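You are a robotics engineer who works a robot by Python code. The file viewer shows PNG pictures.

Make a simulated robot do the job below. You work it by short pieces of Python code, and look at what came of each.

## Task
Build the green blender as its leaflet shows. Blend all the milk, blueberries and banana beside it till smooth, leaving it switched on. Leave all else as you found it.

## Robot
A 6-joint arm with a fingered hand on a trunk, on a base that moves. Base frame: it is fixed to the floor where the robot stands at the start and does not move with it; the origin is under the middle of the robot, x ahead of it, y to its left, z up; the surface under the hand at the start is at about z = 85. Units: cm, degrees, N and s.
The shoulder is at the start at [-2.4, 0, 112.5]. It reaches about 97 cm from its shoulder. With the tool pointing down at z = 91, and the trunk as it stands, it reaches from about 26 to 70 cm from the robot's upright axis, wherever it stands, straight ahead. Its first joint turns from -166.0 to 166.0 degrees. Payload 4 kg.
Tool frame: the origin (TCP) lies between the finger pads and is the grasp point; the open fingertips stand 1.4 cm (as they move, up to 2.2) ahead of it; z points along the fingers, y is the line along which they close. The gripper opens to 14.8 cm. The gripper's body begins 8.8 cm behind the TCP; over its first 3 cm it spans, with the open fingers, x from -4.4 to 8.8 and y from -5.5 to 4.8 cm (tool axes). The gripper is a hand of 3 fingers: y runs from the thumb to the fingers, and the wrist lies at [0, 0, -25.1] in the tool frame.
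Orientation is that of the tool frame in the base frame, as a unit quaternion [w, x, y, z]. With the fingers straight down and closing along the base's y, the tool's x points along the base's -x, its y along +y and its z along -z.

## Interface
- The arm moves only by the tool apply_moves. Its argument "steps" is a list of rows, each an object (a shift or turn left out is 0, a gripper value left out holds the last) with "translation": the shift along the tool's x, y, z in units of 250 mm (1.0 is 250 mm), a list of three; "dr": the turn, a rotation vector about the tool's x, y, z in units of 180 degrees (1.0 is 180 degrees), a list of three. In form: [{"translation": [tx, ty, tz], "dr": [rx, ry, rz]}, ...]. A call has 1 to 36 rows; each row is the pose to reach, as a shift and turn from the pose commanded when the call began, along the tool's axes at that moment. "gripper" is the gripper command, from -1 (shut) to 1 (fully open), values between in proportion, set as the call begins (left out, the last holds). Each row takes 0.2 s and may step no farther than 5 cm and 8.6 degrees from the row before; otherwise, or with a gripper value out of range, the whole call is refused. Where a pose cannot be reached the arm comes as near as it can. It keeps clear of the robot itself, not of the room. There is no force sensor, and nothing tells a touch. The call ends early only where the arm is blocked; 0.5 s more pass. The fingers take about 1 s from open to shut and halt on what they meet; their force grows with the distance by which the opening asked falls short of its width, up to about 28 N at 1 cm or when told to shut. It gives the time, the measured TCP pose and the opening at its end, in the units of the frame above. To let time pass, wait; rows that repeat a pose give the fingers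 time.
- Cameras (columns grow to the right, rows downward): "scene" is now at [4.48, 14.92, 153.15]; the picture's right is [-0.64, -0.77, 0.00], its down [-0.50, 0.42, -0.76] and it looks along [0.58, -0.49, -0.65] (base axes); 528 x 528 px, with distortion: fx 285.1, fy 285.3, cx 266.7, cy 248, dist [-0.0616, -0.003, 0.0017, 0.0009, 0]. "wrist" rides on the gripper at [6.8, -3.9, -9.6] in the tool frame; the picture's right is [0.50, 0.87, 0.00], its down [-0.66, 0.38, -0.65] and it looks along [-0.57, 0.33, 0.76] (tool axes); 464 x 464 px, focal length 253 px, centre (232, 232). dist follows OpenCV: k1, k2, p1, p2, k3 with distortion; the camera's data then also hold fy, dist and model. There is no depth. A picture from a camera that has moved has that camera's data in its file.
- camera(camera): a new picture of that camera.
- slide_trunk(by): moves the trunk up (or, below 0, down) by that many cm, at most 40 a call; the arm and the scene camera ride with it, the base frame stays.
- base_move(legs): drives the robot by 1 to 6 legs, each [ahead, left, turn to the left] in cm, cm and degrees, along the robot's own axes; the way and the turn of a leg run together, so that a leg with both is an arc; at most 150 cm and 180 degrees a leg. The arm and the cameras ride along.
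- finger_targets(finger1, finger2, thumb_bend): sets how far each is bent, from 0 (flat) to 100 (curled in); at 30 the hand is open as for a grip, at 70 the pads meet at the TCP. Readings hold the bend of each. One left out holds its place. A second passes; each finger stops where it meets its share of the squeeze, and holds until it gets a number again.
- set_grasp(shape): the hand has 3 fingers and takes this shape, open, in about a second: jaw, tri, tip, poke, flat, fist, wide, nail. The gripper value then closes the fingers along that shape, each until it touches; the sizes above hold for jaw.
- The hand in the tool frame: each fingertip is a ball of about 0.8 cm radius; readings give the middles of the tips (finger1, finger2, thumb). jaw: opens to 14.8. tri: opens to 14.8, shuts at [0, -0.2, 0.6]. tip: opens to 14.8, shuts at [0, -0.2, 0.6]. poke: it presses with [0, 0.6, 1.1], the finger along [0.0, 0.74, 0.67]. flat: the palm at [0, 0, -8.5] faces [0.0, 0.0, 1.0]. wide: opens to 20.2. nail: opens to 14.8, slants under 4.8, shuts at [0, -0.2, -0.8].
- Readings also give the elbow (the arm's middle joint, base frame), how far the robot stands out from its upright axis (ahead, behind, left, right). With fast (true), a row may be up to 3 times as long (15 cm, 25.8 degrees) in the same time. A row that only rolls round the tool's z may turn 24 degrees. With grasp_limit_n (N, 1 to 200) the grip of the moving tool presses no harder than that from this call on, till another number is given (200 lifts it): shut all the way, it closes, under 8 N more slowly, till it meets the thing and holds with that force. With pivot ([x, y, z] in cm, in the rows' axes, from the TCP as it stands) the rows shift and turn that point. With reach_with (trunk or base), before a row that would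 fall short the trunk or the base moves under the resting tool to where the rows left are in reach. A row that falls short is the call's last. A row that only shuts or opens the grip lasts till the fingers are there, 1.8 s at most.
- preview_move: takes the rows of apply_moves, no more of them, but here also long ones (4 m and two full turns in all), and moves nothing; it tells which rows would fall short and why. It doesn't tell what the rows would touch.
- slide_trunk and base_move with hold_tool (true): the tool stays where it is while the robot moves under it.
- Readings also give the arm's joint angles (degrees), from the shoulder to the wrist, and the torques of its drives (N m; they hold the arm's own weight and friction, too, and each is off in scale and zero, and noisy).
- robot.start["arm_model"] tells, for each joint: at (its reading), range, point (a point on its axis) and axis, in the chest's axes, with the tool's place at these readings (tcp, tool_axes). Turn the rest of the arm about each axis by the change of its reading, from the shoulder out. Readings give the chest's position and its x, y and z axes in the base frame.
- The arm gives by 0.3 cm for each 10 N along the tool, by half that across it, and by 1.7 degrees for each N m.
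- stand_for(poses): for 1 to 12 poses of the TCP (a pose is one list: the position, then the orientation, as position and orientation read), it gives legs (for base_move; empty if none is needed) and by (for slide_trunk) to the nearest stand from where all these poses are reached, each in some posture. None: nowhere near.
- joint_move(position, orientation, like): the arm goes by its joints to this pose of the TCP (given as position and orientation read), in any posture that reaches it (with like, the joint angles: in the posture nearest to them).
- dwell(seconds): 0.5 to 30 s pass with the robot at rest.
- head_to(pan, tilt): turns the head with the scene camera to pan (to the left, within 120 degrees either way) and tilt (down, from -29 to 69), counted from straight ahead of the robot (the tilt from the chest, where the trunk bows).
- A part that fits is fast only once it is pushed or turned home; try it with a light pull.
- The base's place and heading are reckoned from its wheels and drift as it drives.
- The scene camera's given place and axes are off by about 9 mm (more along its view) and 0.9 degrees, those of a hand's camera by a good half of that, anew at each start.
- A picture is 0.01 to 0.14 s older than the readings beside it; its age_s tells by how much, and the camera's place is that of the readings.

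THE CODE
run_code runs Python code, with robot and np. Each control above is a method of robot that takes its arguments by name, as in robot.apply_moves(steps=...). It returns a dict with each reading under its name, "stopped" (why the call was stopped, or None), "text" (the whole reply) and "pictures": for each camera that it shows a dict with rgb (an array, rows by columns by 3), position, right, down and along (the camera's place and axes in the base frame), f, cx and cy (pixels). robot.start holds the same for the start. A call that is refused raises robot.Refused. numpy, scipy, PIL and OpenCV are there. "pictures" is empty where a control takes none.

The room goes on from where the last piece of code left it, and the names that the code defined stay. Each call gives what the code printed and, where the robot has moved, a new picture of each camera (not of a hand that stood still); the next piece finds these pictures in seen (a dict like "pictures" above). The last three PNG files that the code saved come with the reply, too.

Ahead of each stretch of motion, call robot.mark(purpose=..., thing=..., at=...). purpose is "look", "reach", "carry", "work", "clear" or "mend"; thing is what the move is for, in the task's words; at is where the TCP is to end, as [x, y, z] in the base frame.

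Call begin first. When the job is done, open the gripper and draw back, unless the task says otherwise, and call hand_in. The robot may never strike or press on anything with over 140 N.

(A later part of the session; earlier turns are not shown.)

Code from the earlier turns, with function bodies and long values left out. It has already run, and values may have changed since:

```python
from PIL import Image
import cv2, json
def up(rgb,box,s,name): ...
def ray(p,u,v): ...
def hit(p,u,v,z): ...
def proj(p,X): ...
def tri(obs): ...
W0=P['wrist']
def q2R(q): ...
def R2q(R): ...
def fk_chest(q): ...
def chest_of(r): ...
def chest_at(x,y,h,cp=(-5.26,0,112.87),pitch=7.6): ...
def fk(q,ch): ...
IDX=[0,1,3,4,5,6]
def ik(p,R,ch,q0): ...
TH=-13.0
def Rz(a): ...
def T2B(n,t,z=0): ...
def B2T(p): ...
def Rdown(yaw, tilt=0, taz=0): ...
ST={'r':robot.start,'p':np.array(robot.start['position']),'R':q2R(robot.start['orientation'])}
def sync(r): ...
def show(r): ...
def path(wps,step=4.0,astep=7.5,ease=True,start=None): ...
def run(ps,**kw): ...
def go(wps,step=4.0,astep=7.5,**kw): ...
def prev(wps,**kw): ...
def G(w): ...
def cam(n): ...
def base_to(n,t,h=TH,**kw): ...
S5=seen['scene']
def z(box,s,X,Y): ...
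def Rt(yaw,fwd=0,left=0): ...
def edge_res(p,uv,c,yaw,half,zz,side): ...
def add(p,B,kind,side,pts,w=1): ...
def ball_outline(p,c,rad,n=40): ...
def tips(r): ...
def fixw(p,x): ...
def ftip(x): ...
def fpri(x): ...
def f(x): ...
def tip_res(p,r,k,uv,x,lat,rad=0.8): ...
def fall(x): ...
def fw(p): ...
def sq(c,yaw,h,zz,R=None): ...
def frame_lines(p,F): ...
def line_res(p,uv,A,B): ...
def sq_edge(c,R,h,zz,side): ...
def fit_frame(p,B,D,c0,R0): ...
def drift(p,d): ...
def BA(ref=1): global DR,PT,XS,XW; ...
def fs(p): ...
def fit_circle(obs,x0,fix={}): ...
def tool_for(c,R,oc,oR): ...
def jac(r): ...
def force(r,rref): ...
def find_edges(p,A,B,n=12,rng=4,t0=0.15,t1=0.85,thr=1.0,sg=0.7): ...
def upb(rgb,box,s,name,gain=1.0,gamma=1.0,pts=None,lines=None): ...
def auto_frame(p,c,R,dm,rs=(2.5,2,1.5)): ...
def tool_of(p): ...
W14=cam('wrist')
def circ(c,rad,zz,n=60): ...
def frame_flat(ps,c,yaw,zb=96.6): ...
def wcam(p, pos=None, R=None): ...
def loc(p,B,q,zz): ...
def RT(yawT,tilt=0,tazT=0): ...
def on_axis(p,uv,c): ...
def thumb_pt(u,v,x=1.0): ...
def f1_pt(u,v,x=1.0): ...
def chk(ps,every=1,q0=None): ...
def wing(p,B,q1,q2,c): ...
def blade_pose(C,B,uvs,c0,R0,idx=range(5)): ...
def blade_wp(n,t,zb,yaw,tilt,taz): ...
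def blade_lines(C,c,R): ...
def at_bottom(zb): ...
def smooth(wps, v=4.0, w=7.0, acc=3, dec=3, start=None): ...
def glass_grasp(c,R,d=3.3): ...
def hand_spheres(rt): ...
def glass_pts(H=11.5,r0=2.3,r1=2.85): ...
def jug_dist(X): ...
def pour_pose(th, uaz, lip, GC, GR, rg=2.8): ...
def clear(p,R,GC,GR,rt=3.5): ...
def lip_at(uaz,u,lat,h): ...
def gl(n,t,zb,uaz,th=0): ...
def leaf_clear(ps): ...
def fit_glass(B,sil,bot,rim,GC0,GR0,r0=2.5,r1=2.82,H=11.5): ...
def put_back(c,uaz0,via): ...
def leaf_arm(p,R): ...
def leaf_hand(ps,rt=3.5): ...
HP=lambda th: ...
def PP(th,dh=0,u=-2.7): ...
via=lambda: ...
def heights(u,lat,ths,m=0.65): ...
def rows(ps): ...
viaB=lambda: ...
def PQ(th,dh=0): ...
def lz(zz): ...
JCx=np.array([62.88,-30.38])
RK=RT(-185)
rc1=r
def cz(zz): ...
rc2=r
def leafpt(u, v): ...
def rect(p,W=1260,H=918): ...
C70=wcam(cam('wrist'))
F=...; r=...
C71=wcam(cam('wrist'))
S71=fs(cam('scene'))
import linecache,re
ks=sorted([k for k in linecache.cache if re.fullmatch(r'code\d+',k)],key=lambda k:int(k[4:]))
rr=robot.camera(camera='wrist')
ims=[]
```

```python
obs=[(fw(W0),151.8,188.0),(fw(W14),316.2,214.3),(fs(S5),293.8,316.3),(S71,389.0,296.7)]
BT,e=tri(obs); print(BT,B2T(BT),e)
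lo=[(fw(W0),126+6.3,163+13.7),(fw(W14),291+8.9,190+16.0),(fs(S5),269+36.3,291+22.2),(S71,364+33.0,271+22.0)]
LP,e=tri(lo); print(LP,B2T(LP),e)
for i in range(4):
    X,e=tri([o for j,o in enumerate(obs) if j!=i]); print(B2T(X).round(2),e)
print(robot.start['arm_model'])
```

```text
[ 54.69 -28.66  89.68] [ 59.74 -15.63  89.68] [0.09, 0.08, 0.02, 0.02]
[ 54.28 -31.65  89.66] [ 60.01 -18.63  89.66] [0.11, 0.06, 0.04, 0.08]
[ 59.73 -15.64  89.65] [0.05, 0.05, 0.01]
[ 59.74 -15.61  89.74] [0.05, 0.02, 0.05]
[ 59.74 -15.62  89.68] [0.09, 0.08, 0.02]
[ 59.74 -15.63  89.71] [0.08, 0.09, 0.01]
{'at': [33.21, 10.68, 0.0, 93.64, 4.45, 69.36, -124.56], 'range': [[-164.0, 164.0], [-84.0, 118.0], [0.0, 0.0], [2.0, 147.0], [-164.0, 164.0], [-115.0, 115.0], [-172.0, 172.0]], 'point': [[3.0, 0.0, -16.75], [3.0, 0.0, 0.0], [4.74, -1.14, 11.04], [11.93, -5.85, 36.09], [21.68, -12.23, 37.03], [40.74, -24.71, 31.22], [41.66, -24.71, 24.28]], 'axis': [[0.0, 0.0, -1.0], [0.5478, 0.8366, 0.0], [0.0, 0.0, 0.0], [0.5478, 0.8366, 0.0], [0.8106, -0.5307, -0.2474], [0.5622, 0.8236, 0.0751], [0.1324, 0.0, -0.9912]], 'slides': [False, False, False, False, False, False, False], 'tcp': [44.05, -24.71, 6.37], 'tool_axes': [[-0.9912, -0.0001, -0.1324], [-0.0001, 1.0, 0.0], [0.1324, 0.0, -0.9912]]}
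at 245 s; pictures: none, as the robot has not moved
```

```python
RP=RT(-90,53,0)
print(Rz(-TH).apply(RP.apply(np.eye(3))).round(2))
PP=np.array([0,0.6,1.1])
tipc=np.array([0,0.03,0.56])
def at_tip(n,t=-15.63,zz=89.68): # TCP so that the front of the ball lies at n
    return T2B(n-0.8,t,zz)-RP.apply(tipc)
pre=at_tip(53.5,zz=93.0); print(B2T(pre),B2T(at_tip(59.74)))
wp=[(cz(124.6),RK,2.0),(T2B(61,-14.5,125.0),RT(-172,4,0)),(T2B(53,-14.0,116),RT(-140,20,0)),(T2B(51.5,-15.0,102),RT(-108,41,0)),(pre,RP)]
ps=smooth(wp,start=(cz(121.35),RK)); print(len(ps)); chk(ps+[(at_tip(60.2),RP)],2)
def clear_blender(ps,rt):
    S=hand_spheres(rt); out=[]
    for p,R in ps:
        X=p+R.apply(S[:,:3]); XT=Rz(-TH).apply(X); rr=np.linalg.norm(X[:,:2]-JCx,axis=1)
        dj=np.hypot(np.maximum(rr-6.3,0),np.maximum(X[:,2]-118.3,0)); dc=np.hypot(np.maximum(rr-2.5,0),np.maximum(X[:,2]-121.8,0))
        db=np.linalg.norm(np.maximum(np.abs(XT-[68.1,-15.5,91])-[8.4,8.4,6.5],0),axis=1)
        out.append([round(float((d-S[:,3]).min()),1) for d in (dj,dc,db,X[:,2]-85)])
    return out
print(clear_blender(ps,3.6)); print(leaf_hand(ps,3.6))
```

```text
[[ 0.   1.   0. ]
 [ 0.6 -0.   0.8]
 [ 0.8 -0.  -0.6]]
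[ 52.23 -15.63  93.31] [ 58.47 -15.63  89.99]
21
0 [ 67.9 -15.5 122. ] [38. 20. 67.  5. 88. 57.] 0.0 wrist [ 68. -16. 147.]
2 [ 67.9 -15.5 124.5] [38. 20. 62.  5. 92. 57.] 0.0 wrist [ 68. -16. 150.]
4 [ 61.7 -14.6 125. ] [44.  9. 79.  8. 85. 40.] 0.0 wrist [ 60. -15. 150.]
6 [ 57.4 -14.2 123.5] [49.  0. 93. 12. 75. 20.] 0.0 wrist [ 53. -14. 148.]
8 [ 54.3 -14.  119.4] [ 55.  -5. 107.  20.  65.  -2.] 0.0 wrist [ 48. -14. 144.]
10 [ 52.8 -14.1 115.1] [ 60.  -5. 117.  30.  56. -27.] 0.0 wrist [ 44. -14. 138.]
12 [ 52.  -14.4 110.5] [ 65.  -4. 127.  45.  48. -57.] 0.0 wrist [ 40. -14. 132.]
14 [ 51.6 -14.8 105.3] [ 69.   3. 134.  65.  45. -93.] 0.0 wrist [ 37. -14. 125.]
16 [ 51.6 -15.1 100.1] [  71.   13.  138.   84.   48. -129.] 0.0 wrist [ 34. -15. 118.]
18 [ 52.  -15.5  95.4] [  73.   25.  139.   97.   54. -158.] 0.0 wrist [ 33. -15. 111.]
20 [ 52.2 -15.6  93.3] [  73.   31.  139.  101.   58. -168.] 0.0 wrist [ 32. -16. 108.]
21 [ 58.9 -15.6  90. ] [  62.   36.  133.  112.   56. -169.] 0.0 wrist [ 39. -16. 105.]
[[2.0, -0.1, 22.8, 35.3], [3.3, 0.2, 24.1, 36.6], [4.5, 1.2, 25.3, 37.8], [4.8, 1.4, 25.6, 38.1], [5.2, 1.8, 25.6, 38.1], [5.1, 2.7, 25.4, 37.7], [4.1, 3.8, 24.3, 36.4], [3.2, 5.1, 22.7, 34.6], [3.1, 6.3, 20.9, 32.2], [3.8, 7.3, 19.1, 29.8], [4.5, 8.3, 17.3, 27.5], [5.2, 9.0, 15.4, 25.1], [5.7, 9.5, 13.5, 22.4], [6.2, 10.0, 11.5, 19.6], [6.7, 10.5, 9.4, 16.8], [7.0, 10.8, 7.5, 14.0], [7.2, 11.0, 6.0, 11.1], [7.3, 11.1, 5.0, 8.3], [7.3, 11.1, 4.9, 6.1], [7.2, 11.0, 4.8, 4.7], [7.2, 11.0, 4.8, 4.0]]
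15.08617853796322
at 245 s; pictures: none, as the robot has not moved
```

```python
ch=chest_of(ST['r'])
for yaw,tilt,az in [(-90,53,-15),(-110,53,0),(-120,53,0),(-110,53,-10),(-115,55,-10),(-120,55,-15),(-130,55,0)]:
    R_=RT(yaw,tilt,az); q=np.array([62,36,0,133,112,56,-150.])
    out=[]
    for n_,z_ in [(53.5,93),(60.2,89.68)]:
        p_=T2B(n_-0.8,-15.63,z_)-R_.apply(tipc); q,e=ik(p_,R_,ch,q); out.append((q[IDX].round(0).tolist(),round(e,2)))
    RTm=Rz(-TH)*R_
    kn=RTm.apply(np.array([[5.7,3.3,-4.4],[-5.7,3.3,-4.4],[6.8,-3.9,-9.6]])-tipc)
    print(yaw,tilt,az,out,'dir',RTm.apply([0,.74,.67]).round(2),kn.round(1).tolist())
```

```text
-90 53 -15 [([69.0, 24.0, 142.0, 111.0, 51.0, -172.0], 3.66), ([58.0, 30.0, 135.0, 121.0, 48.0, -172.0], 4.17)] dir [ 0.98 -0.06  0.17] [[-1.2, 6.9, 4.3], [-2.3, -4.2, 6.7], [-9.6, 8.3, 1.7]]
-110 53 0 [([73.0, 31.0, 139.0, 101.0, 58.0, -148.0], 0.0), ([62.0, 36.0, 133.0, 112.0, 56.0, -149.0], 0.0)] dir [ 0.95 -0.25  0.15] [[-0.9, 4.2, 7.0], [-3.3, -6.5, 3.9], [-8.9, 7.7, 5.0]]
-120 53 0 [([73.0, 31.0, 139.0, 101.0, 58.0, -138.0], 0.0), ([62.0, 36.0, 133.0, 112.0, 56.0, -139.0], 0.0)] dir [ 0.92 -0.37  0.11] [[-0.5, 3.3, 7.5], [-4.0, -6.6, 3.0], [-8.1, 7.9, 6.1]]
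-110 53 -10 [([70.0, 29.0, 144.0, 115.0, 57.0, -161.0], 0.0), ([59.0, 35.0, 138.0, 128.0, 56.0, -162.0], 0.0)] dir [ 0.94 -0.3   0.18] [[-0.5, 5.2, 6.3], [-3.7, -5.6, 4.8], [-8.3, 9.0, 4.0]]
-115 55 -10 [([71.0, 30.0, 145.0, 116.0, 60.0, -158.0], 0.0), ([59.0, 36.0, 139.0, 128.0, 59.0, -159.0], 0.0)] dir [ 0.91 -0.36  0.2 ] [[-0.6, 4.8, 6.6], [-4.2, -5.7, 4.2], [-8.0, 9.1, 4.2]]
-120 55 -15 [([69.0, 30.0, 147.0, 123.0, 61.0, -160.0], 0.09), ([57.0, 36.0, 141.0, 136.0, 60.0, -160.0], 0.0)] dir [ 0.88 -0.43  0.2 ] [[-0.2, 4.9, 6.6], [-4.6, -5.3, 4.2], [-7.2, 9.8, 4.2]]
-130 55 0 [([74.0, 32.0, 139.0, 101.0, 60.0, -130.0], 0.0), ([63.0, 38.0, 133.0, 113.0, 59.0, -131.0], 0.0)] dir [ 0.87 -0.48  0.08] [[-0.5, 2.3, 7.9], [-4.7, -6.5, 1.9], [-7.5, 7.7, 6.9]]
at 245 s; pictures: none, as the robot has not moved
```

```python
RP=RT(-110,53,0)
pre=at_tip(53.5,zz=92.5)
wp=[(cz(124.8),RK,2.0),(T2B(61,-14.5,125.2),RT(-174,4,0)),(T2B(53,-14.0,116),RT(-148,20,0)),(T2B(51.5,-15.0,102),RT(-124,41,0)),(pre,RP)]
ps=smooth(wp,start=(cz(121.8),RK)); chk(ps,6); print(np.min(clear_blender(ps[2:],3.8),0))
robot.mark(purpose="clear",thing="cap",at=cz(124.8).tolist())
r=run([(cz(121.55),RK),(cz(121.6),RK),(cz(121.8),RK)],gripper=G(6.0),grasp_limit_n=200)
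if r['width']>5.3 and not r['stopped']:
    robot.mark(purpose="reach",thing="blender's button",at=at_tip(59.7).tolist())
    r=run(ps)
    r=robot.set_grasp(shape='poke'); ST['r']=r; print(r['text'])
C72=wcam(cam('wrist')); S72=fs(cam('scene'))
upb(C72['rgb'],(0,0,464,464),2,'a.png',gain=1.3,pts=proj(C72,[BT,LP]))
upb(S72['rgb'],(300,150,480,350),5,'b.png')
```

```text
0 [ 67.9 -15.5 122.5] [38. 20. 66.  5. 89. 57.] 0.0 wrist [ 68. -16. 148.]
6 [ 55.9 -14.  122. ] [52. -2. 99. 16. 71. 16.] 0.0 wrist [ 51. -14. 146.]
12 [ 51.5 -14.8 104.7] [ 69.   4. 135.  68.  45. -82.] 0.0 wrist [ 36. -15. 125.]
17 [ 52.2 -15.6  92.8] [  73.   32.  138.  101.   58. -149.] 0.0 wrist [ 32. -16. 108.]
[3.  1.6 4.1 3.5]
t 247.2 pos [62.86, -30.48, 121.83] T [ 68.11 -15.56 121.83] q [0.002, 0.988, -0.155, 0.001] w 6.0 bend [54.0, 54.0, 54.0] stop None
  J [37.9, 19.9, 0.0, 66.4, 4.5, 87.5, 57.1] tq [0.5, -16.21, 0.34, -8.09, 0.09, -0.08, 0.04] base [28.49, 9.3, -13.0] trunk [-27.5, 4.2]
  err [ 0.2  -0.1   0.03] rot [-0.24 -0.08  0.17]
t 251.1 pos [47.65, -27.22, 92.82] T [ 52.55 -15.8   92.82] q [0.296, 0.785, 0.428, 0.335] w 6.02 bend [54.0, 54.0, 54.0] stop None
  J [72.5, 31.6, 0.0, 138.1, 101.5, 58.3, -148.4] tq [0.65, -14.32, -0.34, -2.39, 0.1, 0.66, 0.08] base [28.49, 9.29, -13.0] trunk [-27.5, 4.2]
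  err [ 0.27 -0.25  0.01] rot [-0.08 -0.11  0.18]
time_s: 252.7
position: [47.64, -27.17, 92.85]
orientation: [0.295, 0.786, 0.427, 0.335]
width: 0.01
shape: poke
bend: [77.0, 77.0, 92.0]
fingertips: [[1.6, 0.83, -3.06], [-1.53, 0.81, -2.9], [-0.07, 0.51, 0.55]]
joint angles: [72.5, 31.5, 0.0, 138.1, 101.4, 58.2, -148.3]
joint torques: [0.6, -14.11, 0.09, -2.59, 0.19, 0.77, 0.12]
elbow: [31.59, -13.69, 141.51]
trunk travel left (down, up): [-27.5, 4.2]
robot x, y, heading: [28.49, 9.3, -13.0]
stands out: [28.6, 27.8, 35.7, 39.0]
chest position: [23.16, 10.56, 113.05]
chest axes: [[0.966, -0.2222, -0.1322], [0.2241, 0.9746, 0.0], [0.1289, -0.0296, 0.9912]]
head pan, tilt: [-21.9, 44.9]
at 253 s; pictures: scene, wrist, a.png, b.png
```

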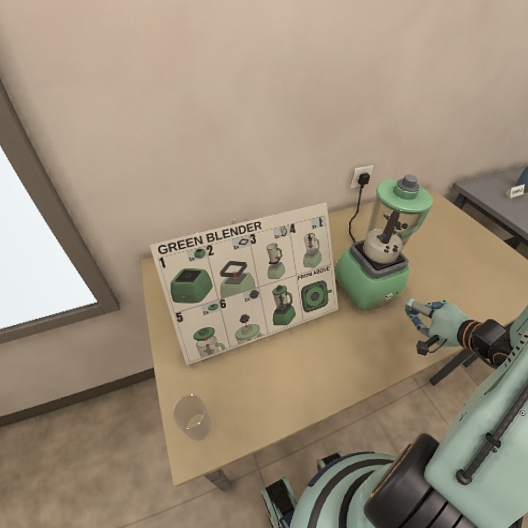

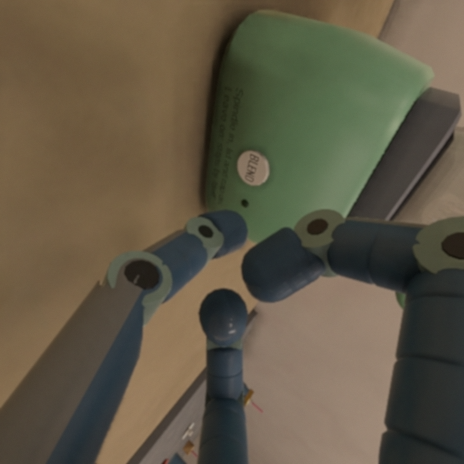

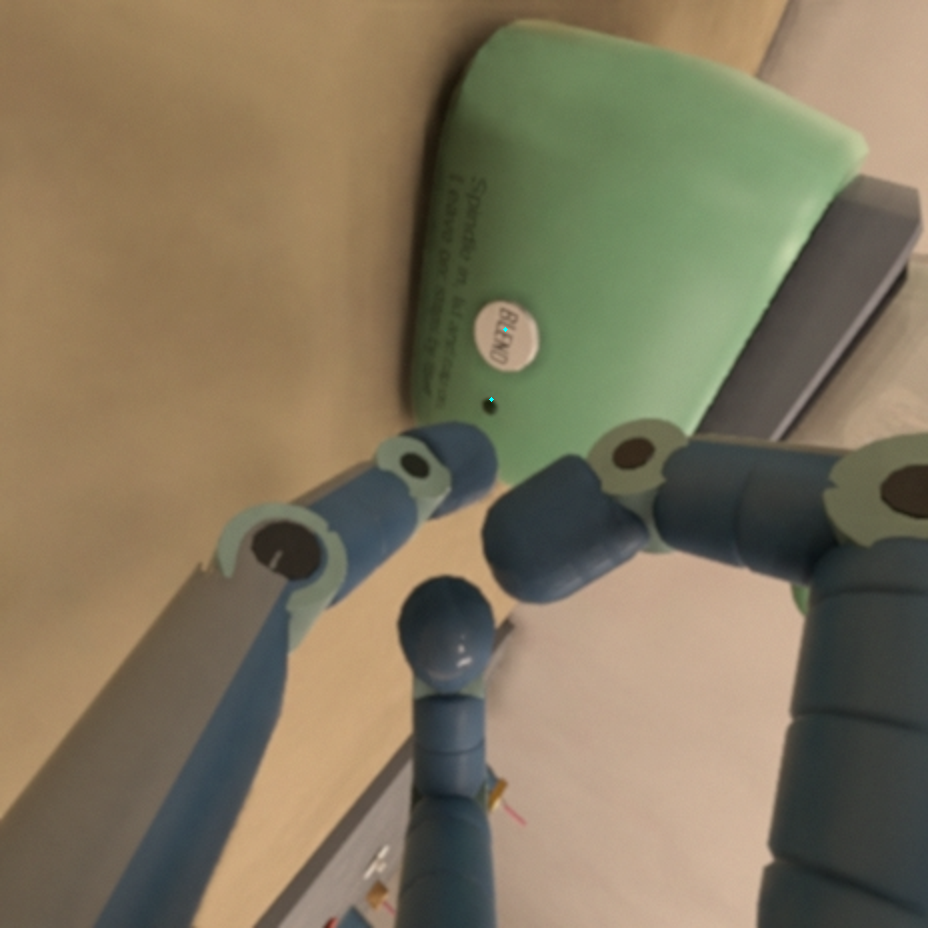

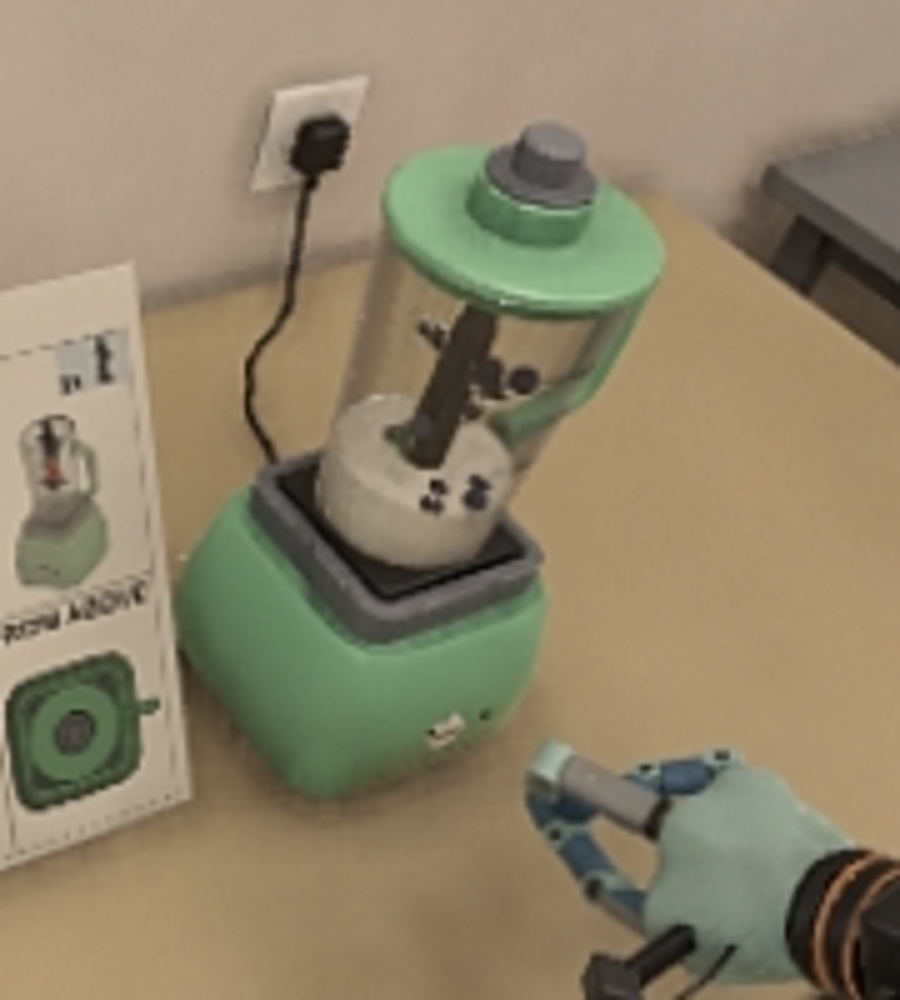

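```python
tt,zz=np.meshgrid(np.linspace(-8,-23,1500),np.linspace(92,85,700))
X=Rz(TH).apply(np.stack([np.full(tt.size,60.0),tt.ravel(),zz.ravel()],1))
uv=proj(C72,X).reshape(700,1500,2).astype(np.float32)
im=np.mean([cv2.remap(p['rgb'],uv[...,0],uv[...,1],cv2.INTER_CUBIC).astype(float) for p in (C72,seen['wrist'])],0)
g=im[...,1]; g=g/cv2.GaussianBlur(g,(0,0),40); Image.fromarray(np.clip((g-0.7)*600,0,255).astype(np.uint8)).save('a.png')
X,e=tri(obs+[(C72,252.7,168.3)]); print(B2T(X),e)
o,d=ray(C72,252.7,168.3); oT=B2T(o); dT=Rz(-TH).apply(d); print(oT+dT*(59.74-oT[0])/dT[0])
print(B2T(tips(ST['r'])[2]))
```

```text
[ 59.7  -15.67  89.75] [0.1, 0.08, 0.05, 0.09, 0.15]
[ 59.74 -15.85  89.74]
[ 53.24 -16.    92.88]
at 253 s; pictures: a.png
```

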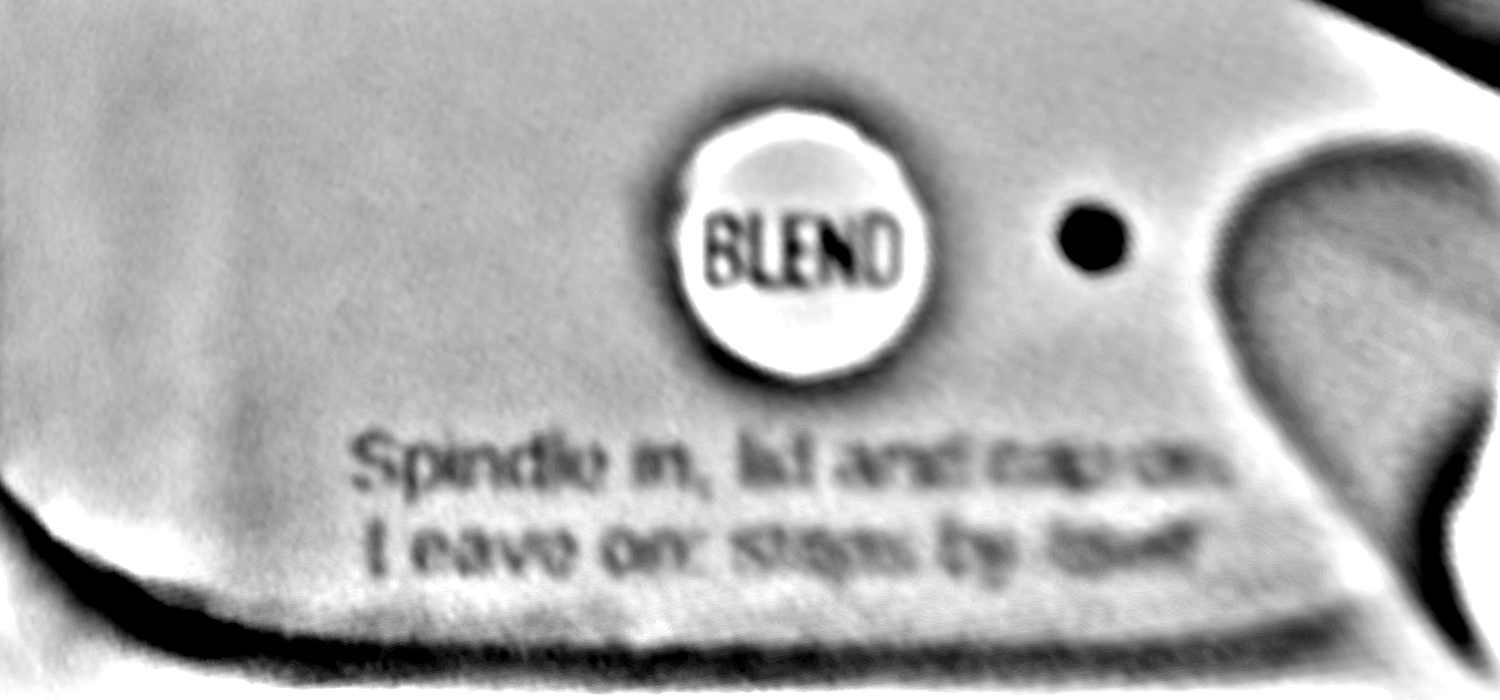

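```python
tipc=np.array([-0.07,0.51,0.55]); ERR=np.array([0.25,-0.2,0])
def bt(n,zz=89.72): return at_tip(n,-15.8,zz)-ERR
robot.mark(purpose="reach",thing="blender's BLEND button",at=bt(59.6).tolist())
r=run(smooth([(bt(57.3,90.0),RP,2.0),(bt(59.2),RP,1.0)],acc=1,dec=1)); rp0=r; print(B2T(tips(r)[2])+[0.8,0,0])
C73=wcam(cam('wrist'))
robot.mark(purpose="work",thing="blender's BLEND button",at=bt(60.2).tolist())
r=run([(bt(n_),RP) for n_ in (59.6,59.95,60.2)]); print(B2T(tips(r)[2])+[0.8,0,0], Rz(-TH).apply(force(r,rp0)).round(1))
C74=wcam(cam('wrist')); S74=fs(cam('scene'))
a=np.hstack([C73['rgb'][130:330,132:332],C74['rgb'][130:330,132:332]]); upb(a,(0,0,400,200),3.5,'a.png',gain=1.4)
upb(S74['rgb'],(300,150,480,350),5,'b.png')
```

```text
t 254.4 pos [52.77, -28.01, 89.7] T [ 57.72 -15.42  89.7 ] q [0.296, 0.785, 0.428, 0.336] w 0.01 bend [78.0, 78.0, 89.0] stop None
  J [63.7, 36.8, 0.0, 134.2, 111.1, 57.1, -150.3] tq [0.08, -16.32, 0.28, -1.81, 0.2, 0.77, 0.04] base [28.49, 9.29, -13.0] trunk [-27.5, 4.2]
  err [ 0.31 -0.07  0.01] rot [-0.03 -0.2   0.21]
[ 59.03 -15.46  89.39]
t 255.2 pos [53.44, -28.1, 89.71] T [ 58.39 -15.36  89.71] q [0.295, 0.786, 0.427, 0.337] w 0.01 bend [78.0, 78.0, 89.0] stop None
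  J [62.6, 36.7, 0.0, 133.6, 111.9, 56.6, -149.5] tq [-1.59, -15.73, -0.15, -3.9, 0.35, 1.49, 0.1] base [28.48, 9.3, -13.0] trunk [-27.5, 4.2]
  err [0.01 0.06 0.02] rot [ 0.18 -0.24  0.14]
[ 59.62 -15.3   89.32] [-7.4  0.5  1.9]
at 255 s; pictures: scene, wrist, a.png, b.png
```

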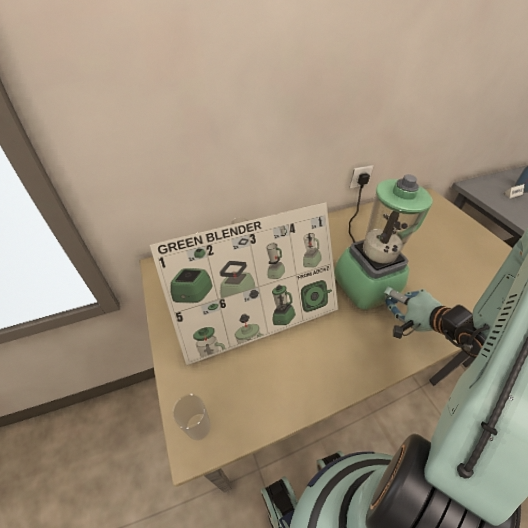

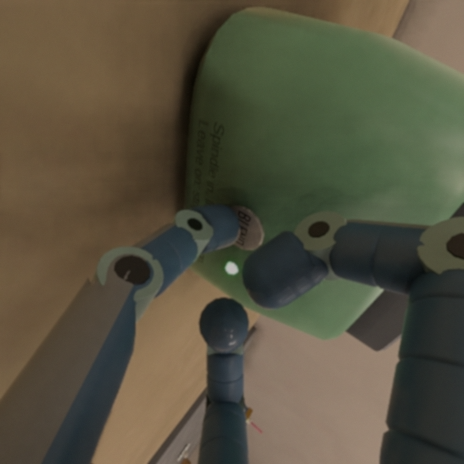

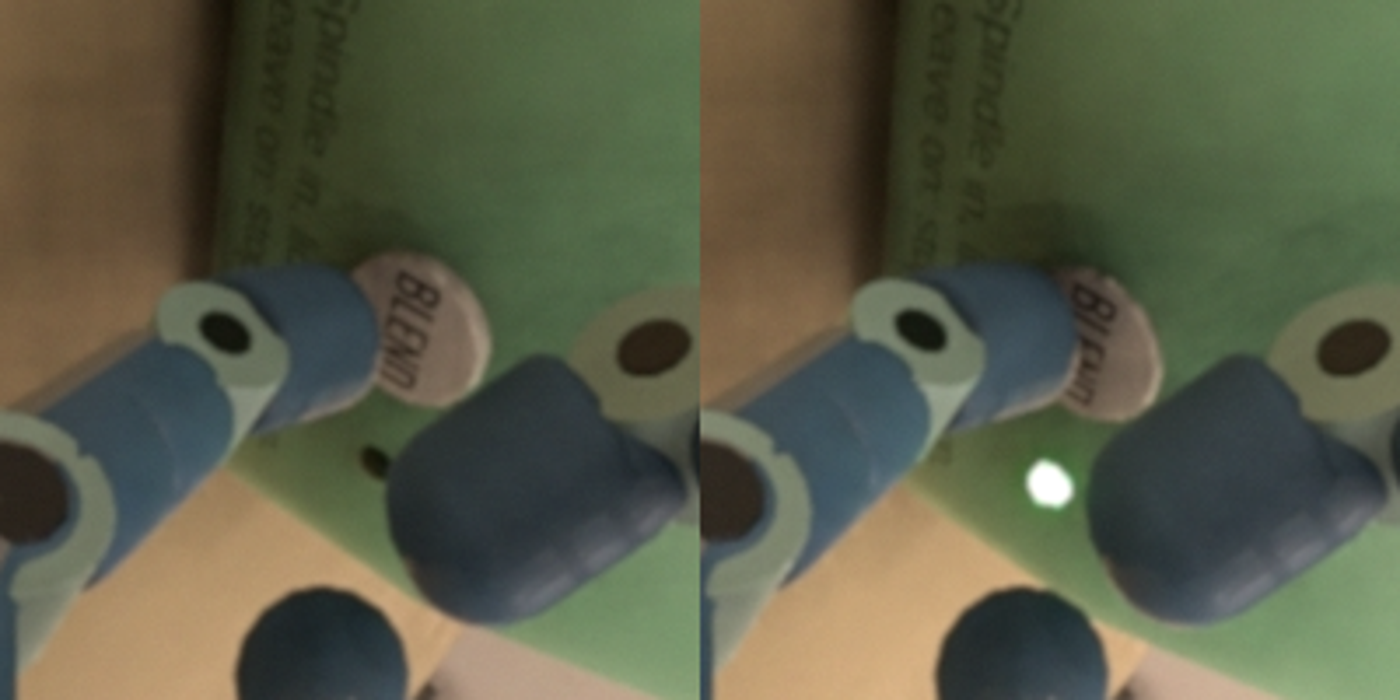

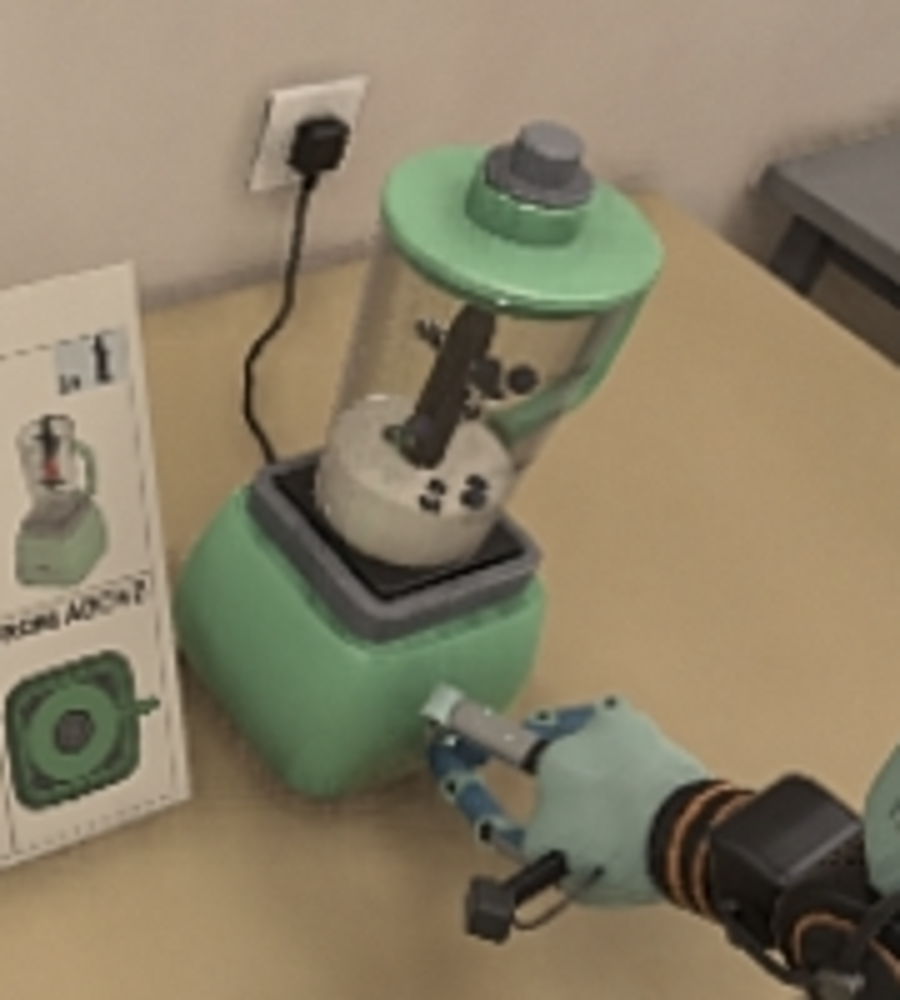

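```python
pe=T2B(50.0,-15.0,103.0)
ps=smooth([(bt(57.0,90.0),RP,2.0),(T2B(52,-15.4,95.0),RP),(pe,RP)],acc=1,dec=2); chk(ps,3)
robot.mark(purpose="clear",thing="blender's BLEND button",at=pe.tolist())
r=run(ps)
S75=fs(cam('scene'))
r=robot.set_grasp(shape='jaw'); ST['r']=r; print(r['time_s'],r['width'])
C76=wcam(cam('wrist')); S76=fs(cam('scene'))
upb(np.hstack([S75['rgb'][160:320,325:445],S76['rgb'][160:320,325:445]]),(0,0,240,160),6,'b.png')
upb(C76['rgb'],(0,0,464,464),2,'a.png',gain=1.3)
```

```text
0 [ 57.5 -15.4  89.7] [  64.   37.  134.  111.   57. -150.] 0.0 wrist [ 37. -15. 105.]
3 [ 51.7 -15.4  95.7] [  74.   26.  140.   98.   58. -144.] 0.0 wrist [ 32. -15. 111.]
6 [ 50. -15. 103.] [  79.   13.  140.   85.   59. -129.] 0.0 wrist [ 30. -15. 118.]
t 257.0 pos [45.61, -25.93, 103.06] T [ 50.27 -15.01 103.06] q [0.295, 0.786, 0.427, 0.336] w 0.01 bend [78.0, 78.0, 90.0] stop None
  J [78.5, 13.3, 0.0, 140.0, 85.7, 59.0, -129.1] tq [0.21, -9.04, 0.25, -4.82, 0.39, 0.82, 0.06] base [28.49, 9.3, -13.0] trunk [-27.5, 4.2]
  err [ 0.27 -0.07  0.06] rot [ 0.13 -0.15  0.11]
258.0 14.5
at 258 s; pictures: scene, wrist, b.png, a.png
```

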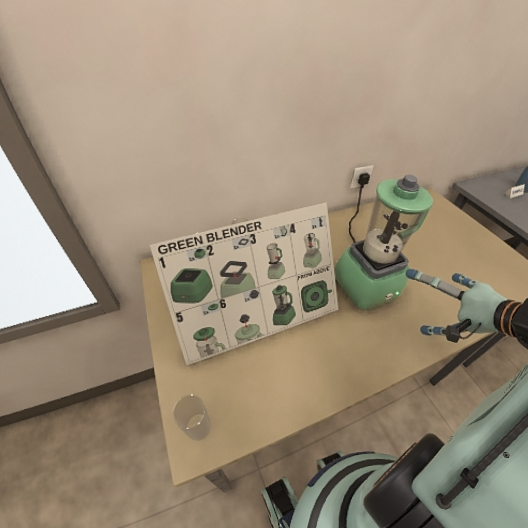

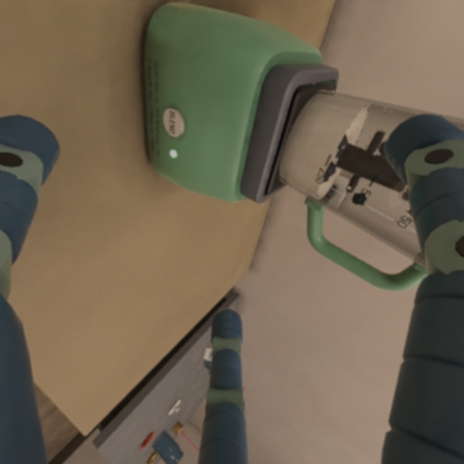

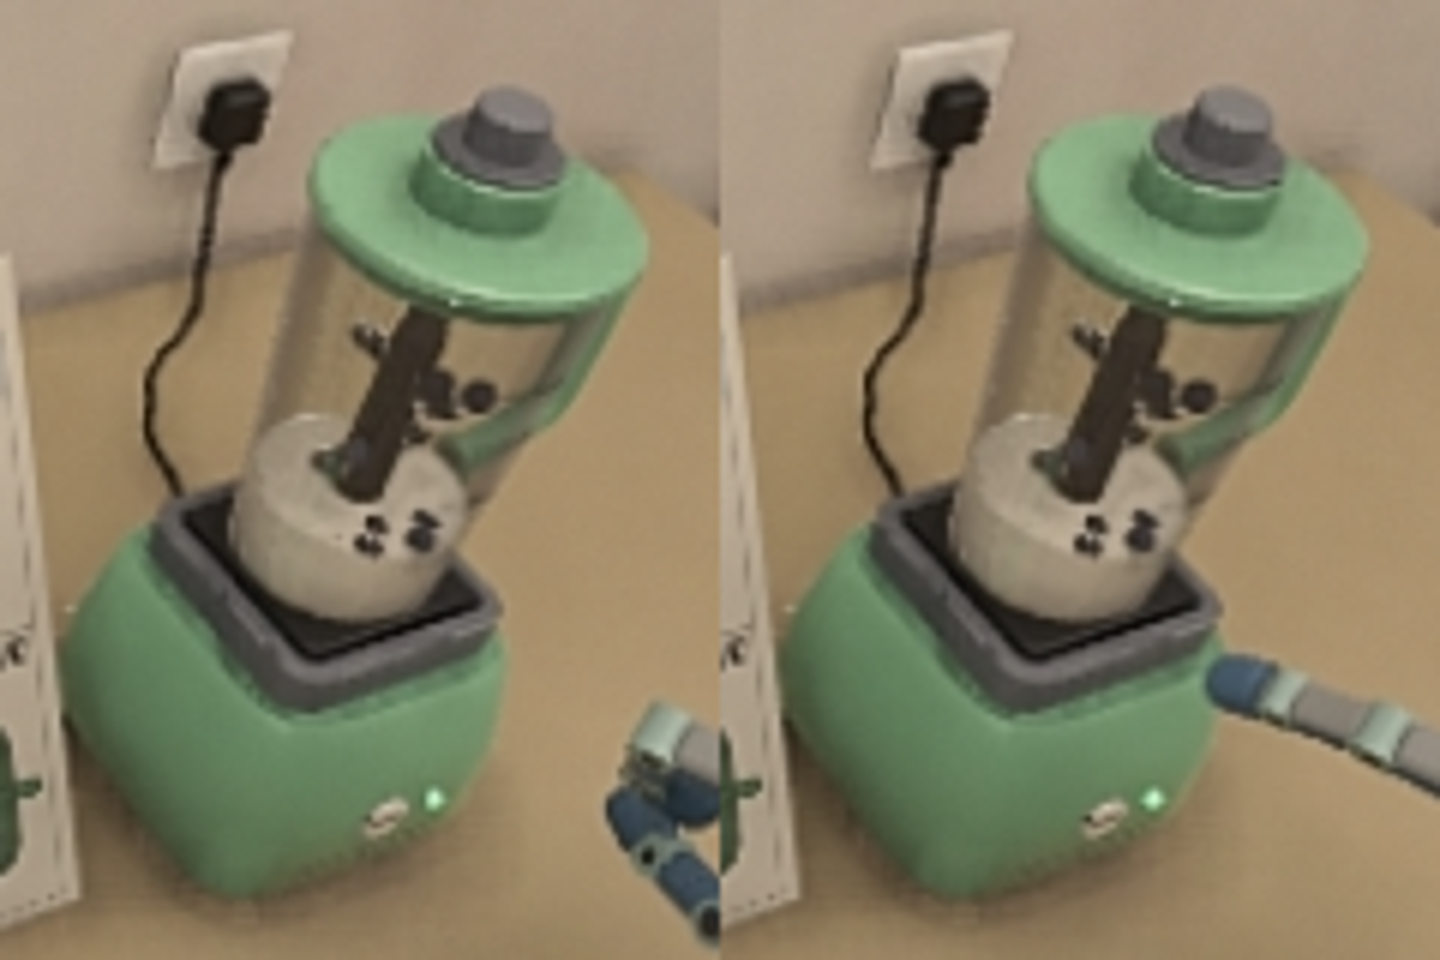

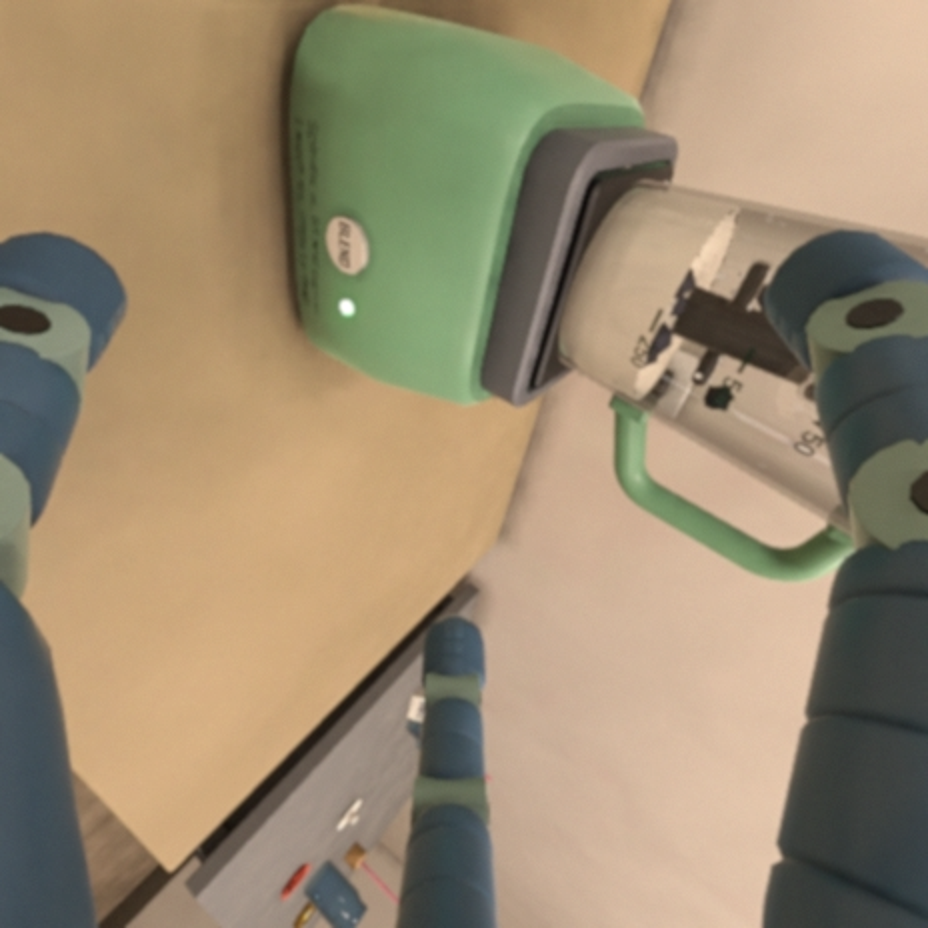

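```python
frames=[]
for k in range(3):
    r=robot.dwell(seconds=4); ST['r']=r
    c=cam('wrist'); s_=cam('scene'); frames.append((r['time_s'],c,s_)); print(r['time_s'])
upb(np.hstack([f[2]['rgb'][160:320,345:445] for f in frames]),(0,0,300,160),5,'b.png')
upb(np.hstack([np.rot90(f[1]['rgb'][60:260,150:464]) for f in frames]),(0,0,600,314),2.5,'a.png',gain=1.3)
```

```text
263.3
267.3
271.3
at 271 s; pictures: scene, wrist, b.png, a.png
```

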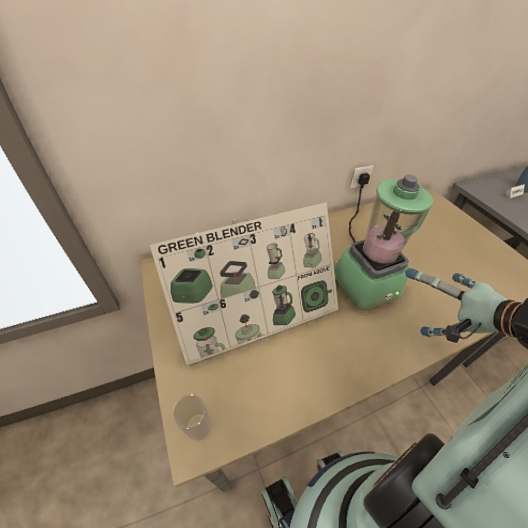

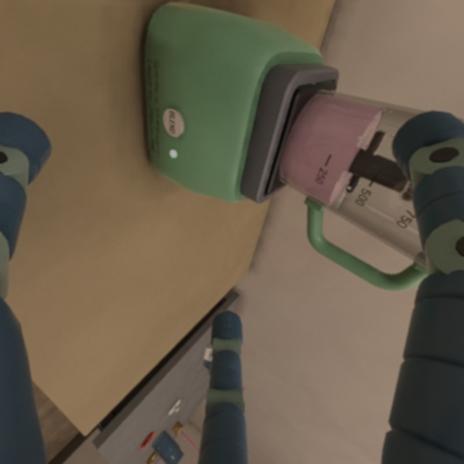

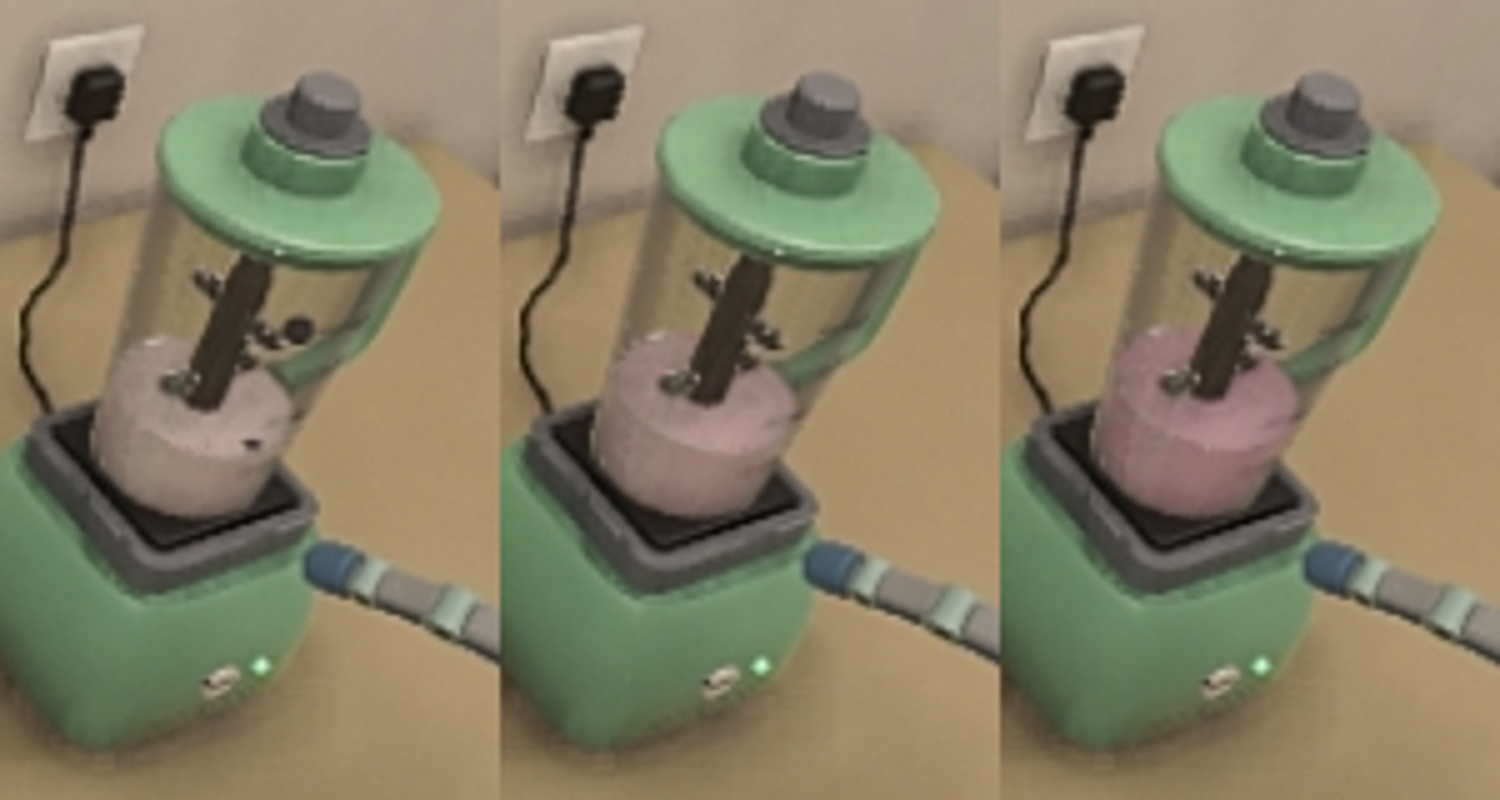

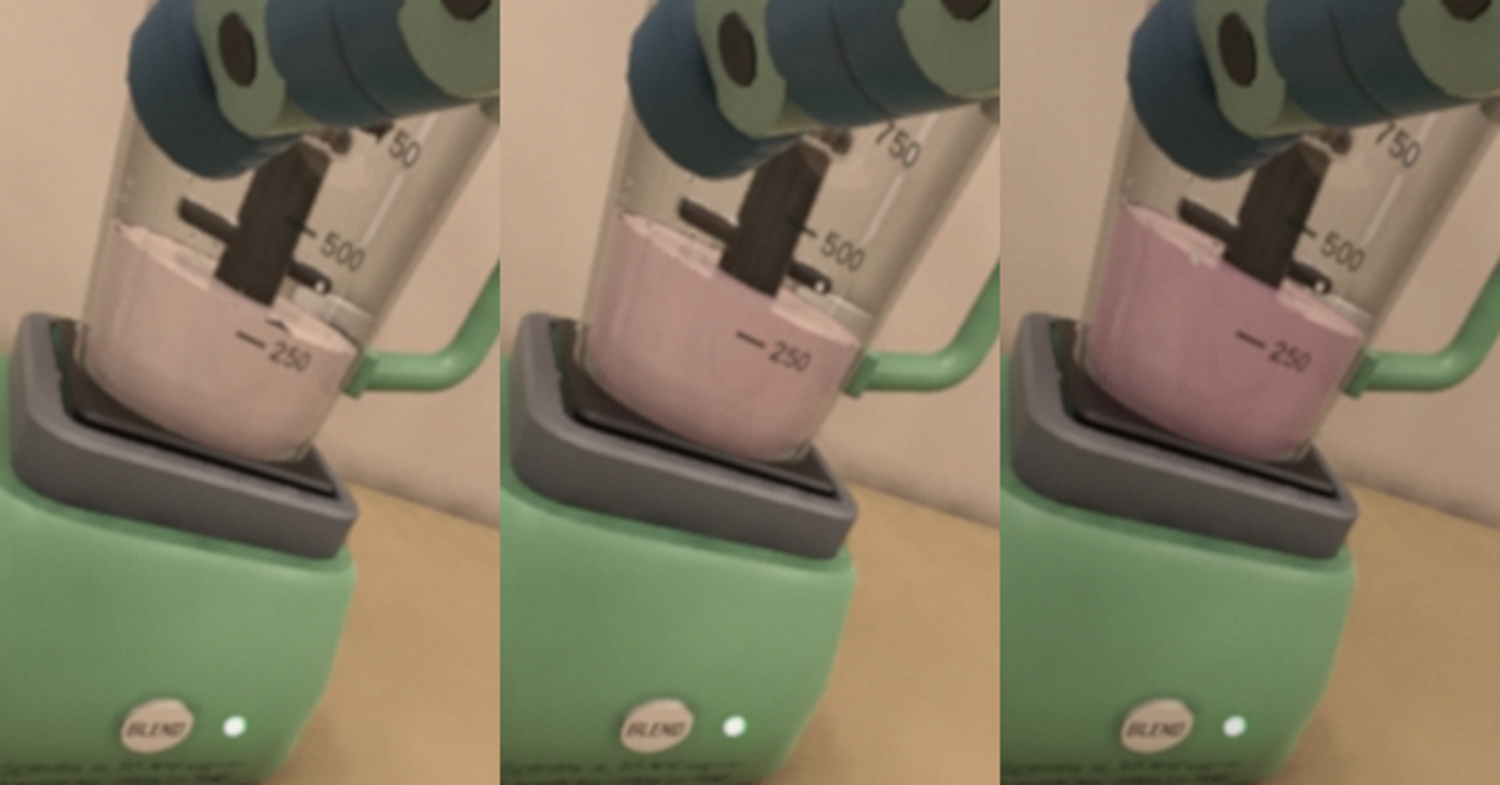

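```python
def stat(c):
    a=c['rgb'].astype(float); m=a[125:150,305:335].mean((0,1)); ref=a[10:50,380:440].mean((0,1)); lamp=a[152:156,171:175].mean()
    return (m/ref).round(3),round(lamp)
for f in frames: print(f[0],stat(f[1]))
for k in range(3):
    r=robot.dwell(seconds=5); ST['r']=r
    c=cam('wrist'); s_=cam('scene'); frames.append((r['time_s'],c,s_)); print(r['time_s'],stat(c))
upb(np.hstack([f[2]['rgb'][160:320,345:445] for f in frames[-3:]]),(0,0,300,160),5,'b.png')
upb(np.hstack([np.rot90(f[1]['rgb'][60:260,150:464]) for f in frames[-3:]]),(0,0,600,314),2.5,'a.png',gain=1.3)
```

```text
263.3 (array([0.88, 0.83, 0.86]), 181)
267.3 (array([0.85, 0.78, 0.83]), 180)
271.3 (array([0.83, 0.71, 0.81]), 165)
276.3 (array([0.8 , 0.66, 0.79]), 173)
281.4 (array([0.78, 0.62, 0.78]), 186)
286.4 (array([0.78, 0.62, 0.78]), 182)
at 286 s; pictures: scene, wrist, b.png, a.png
```

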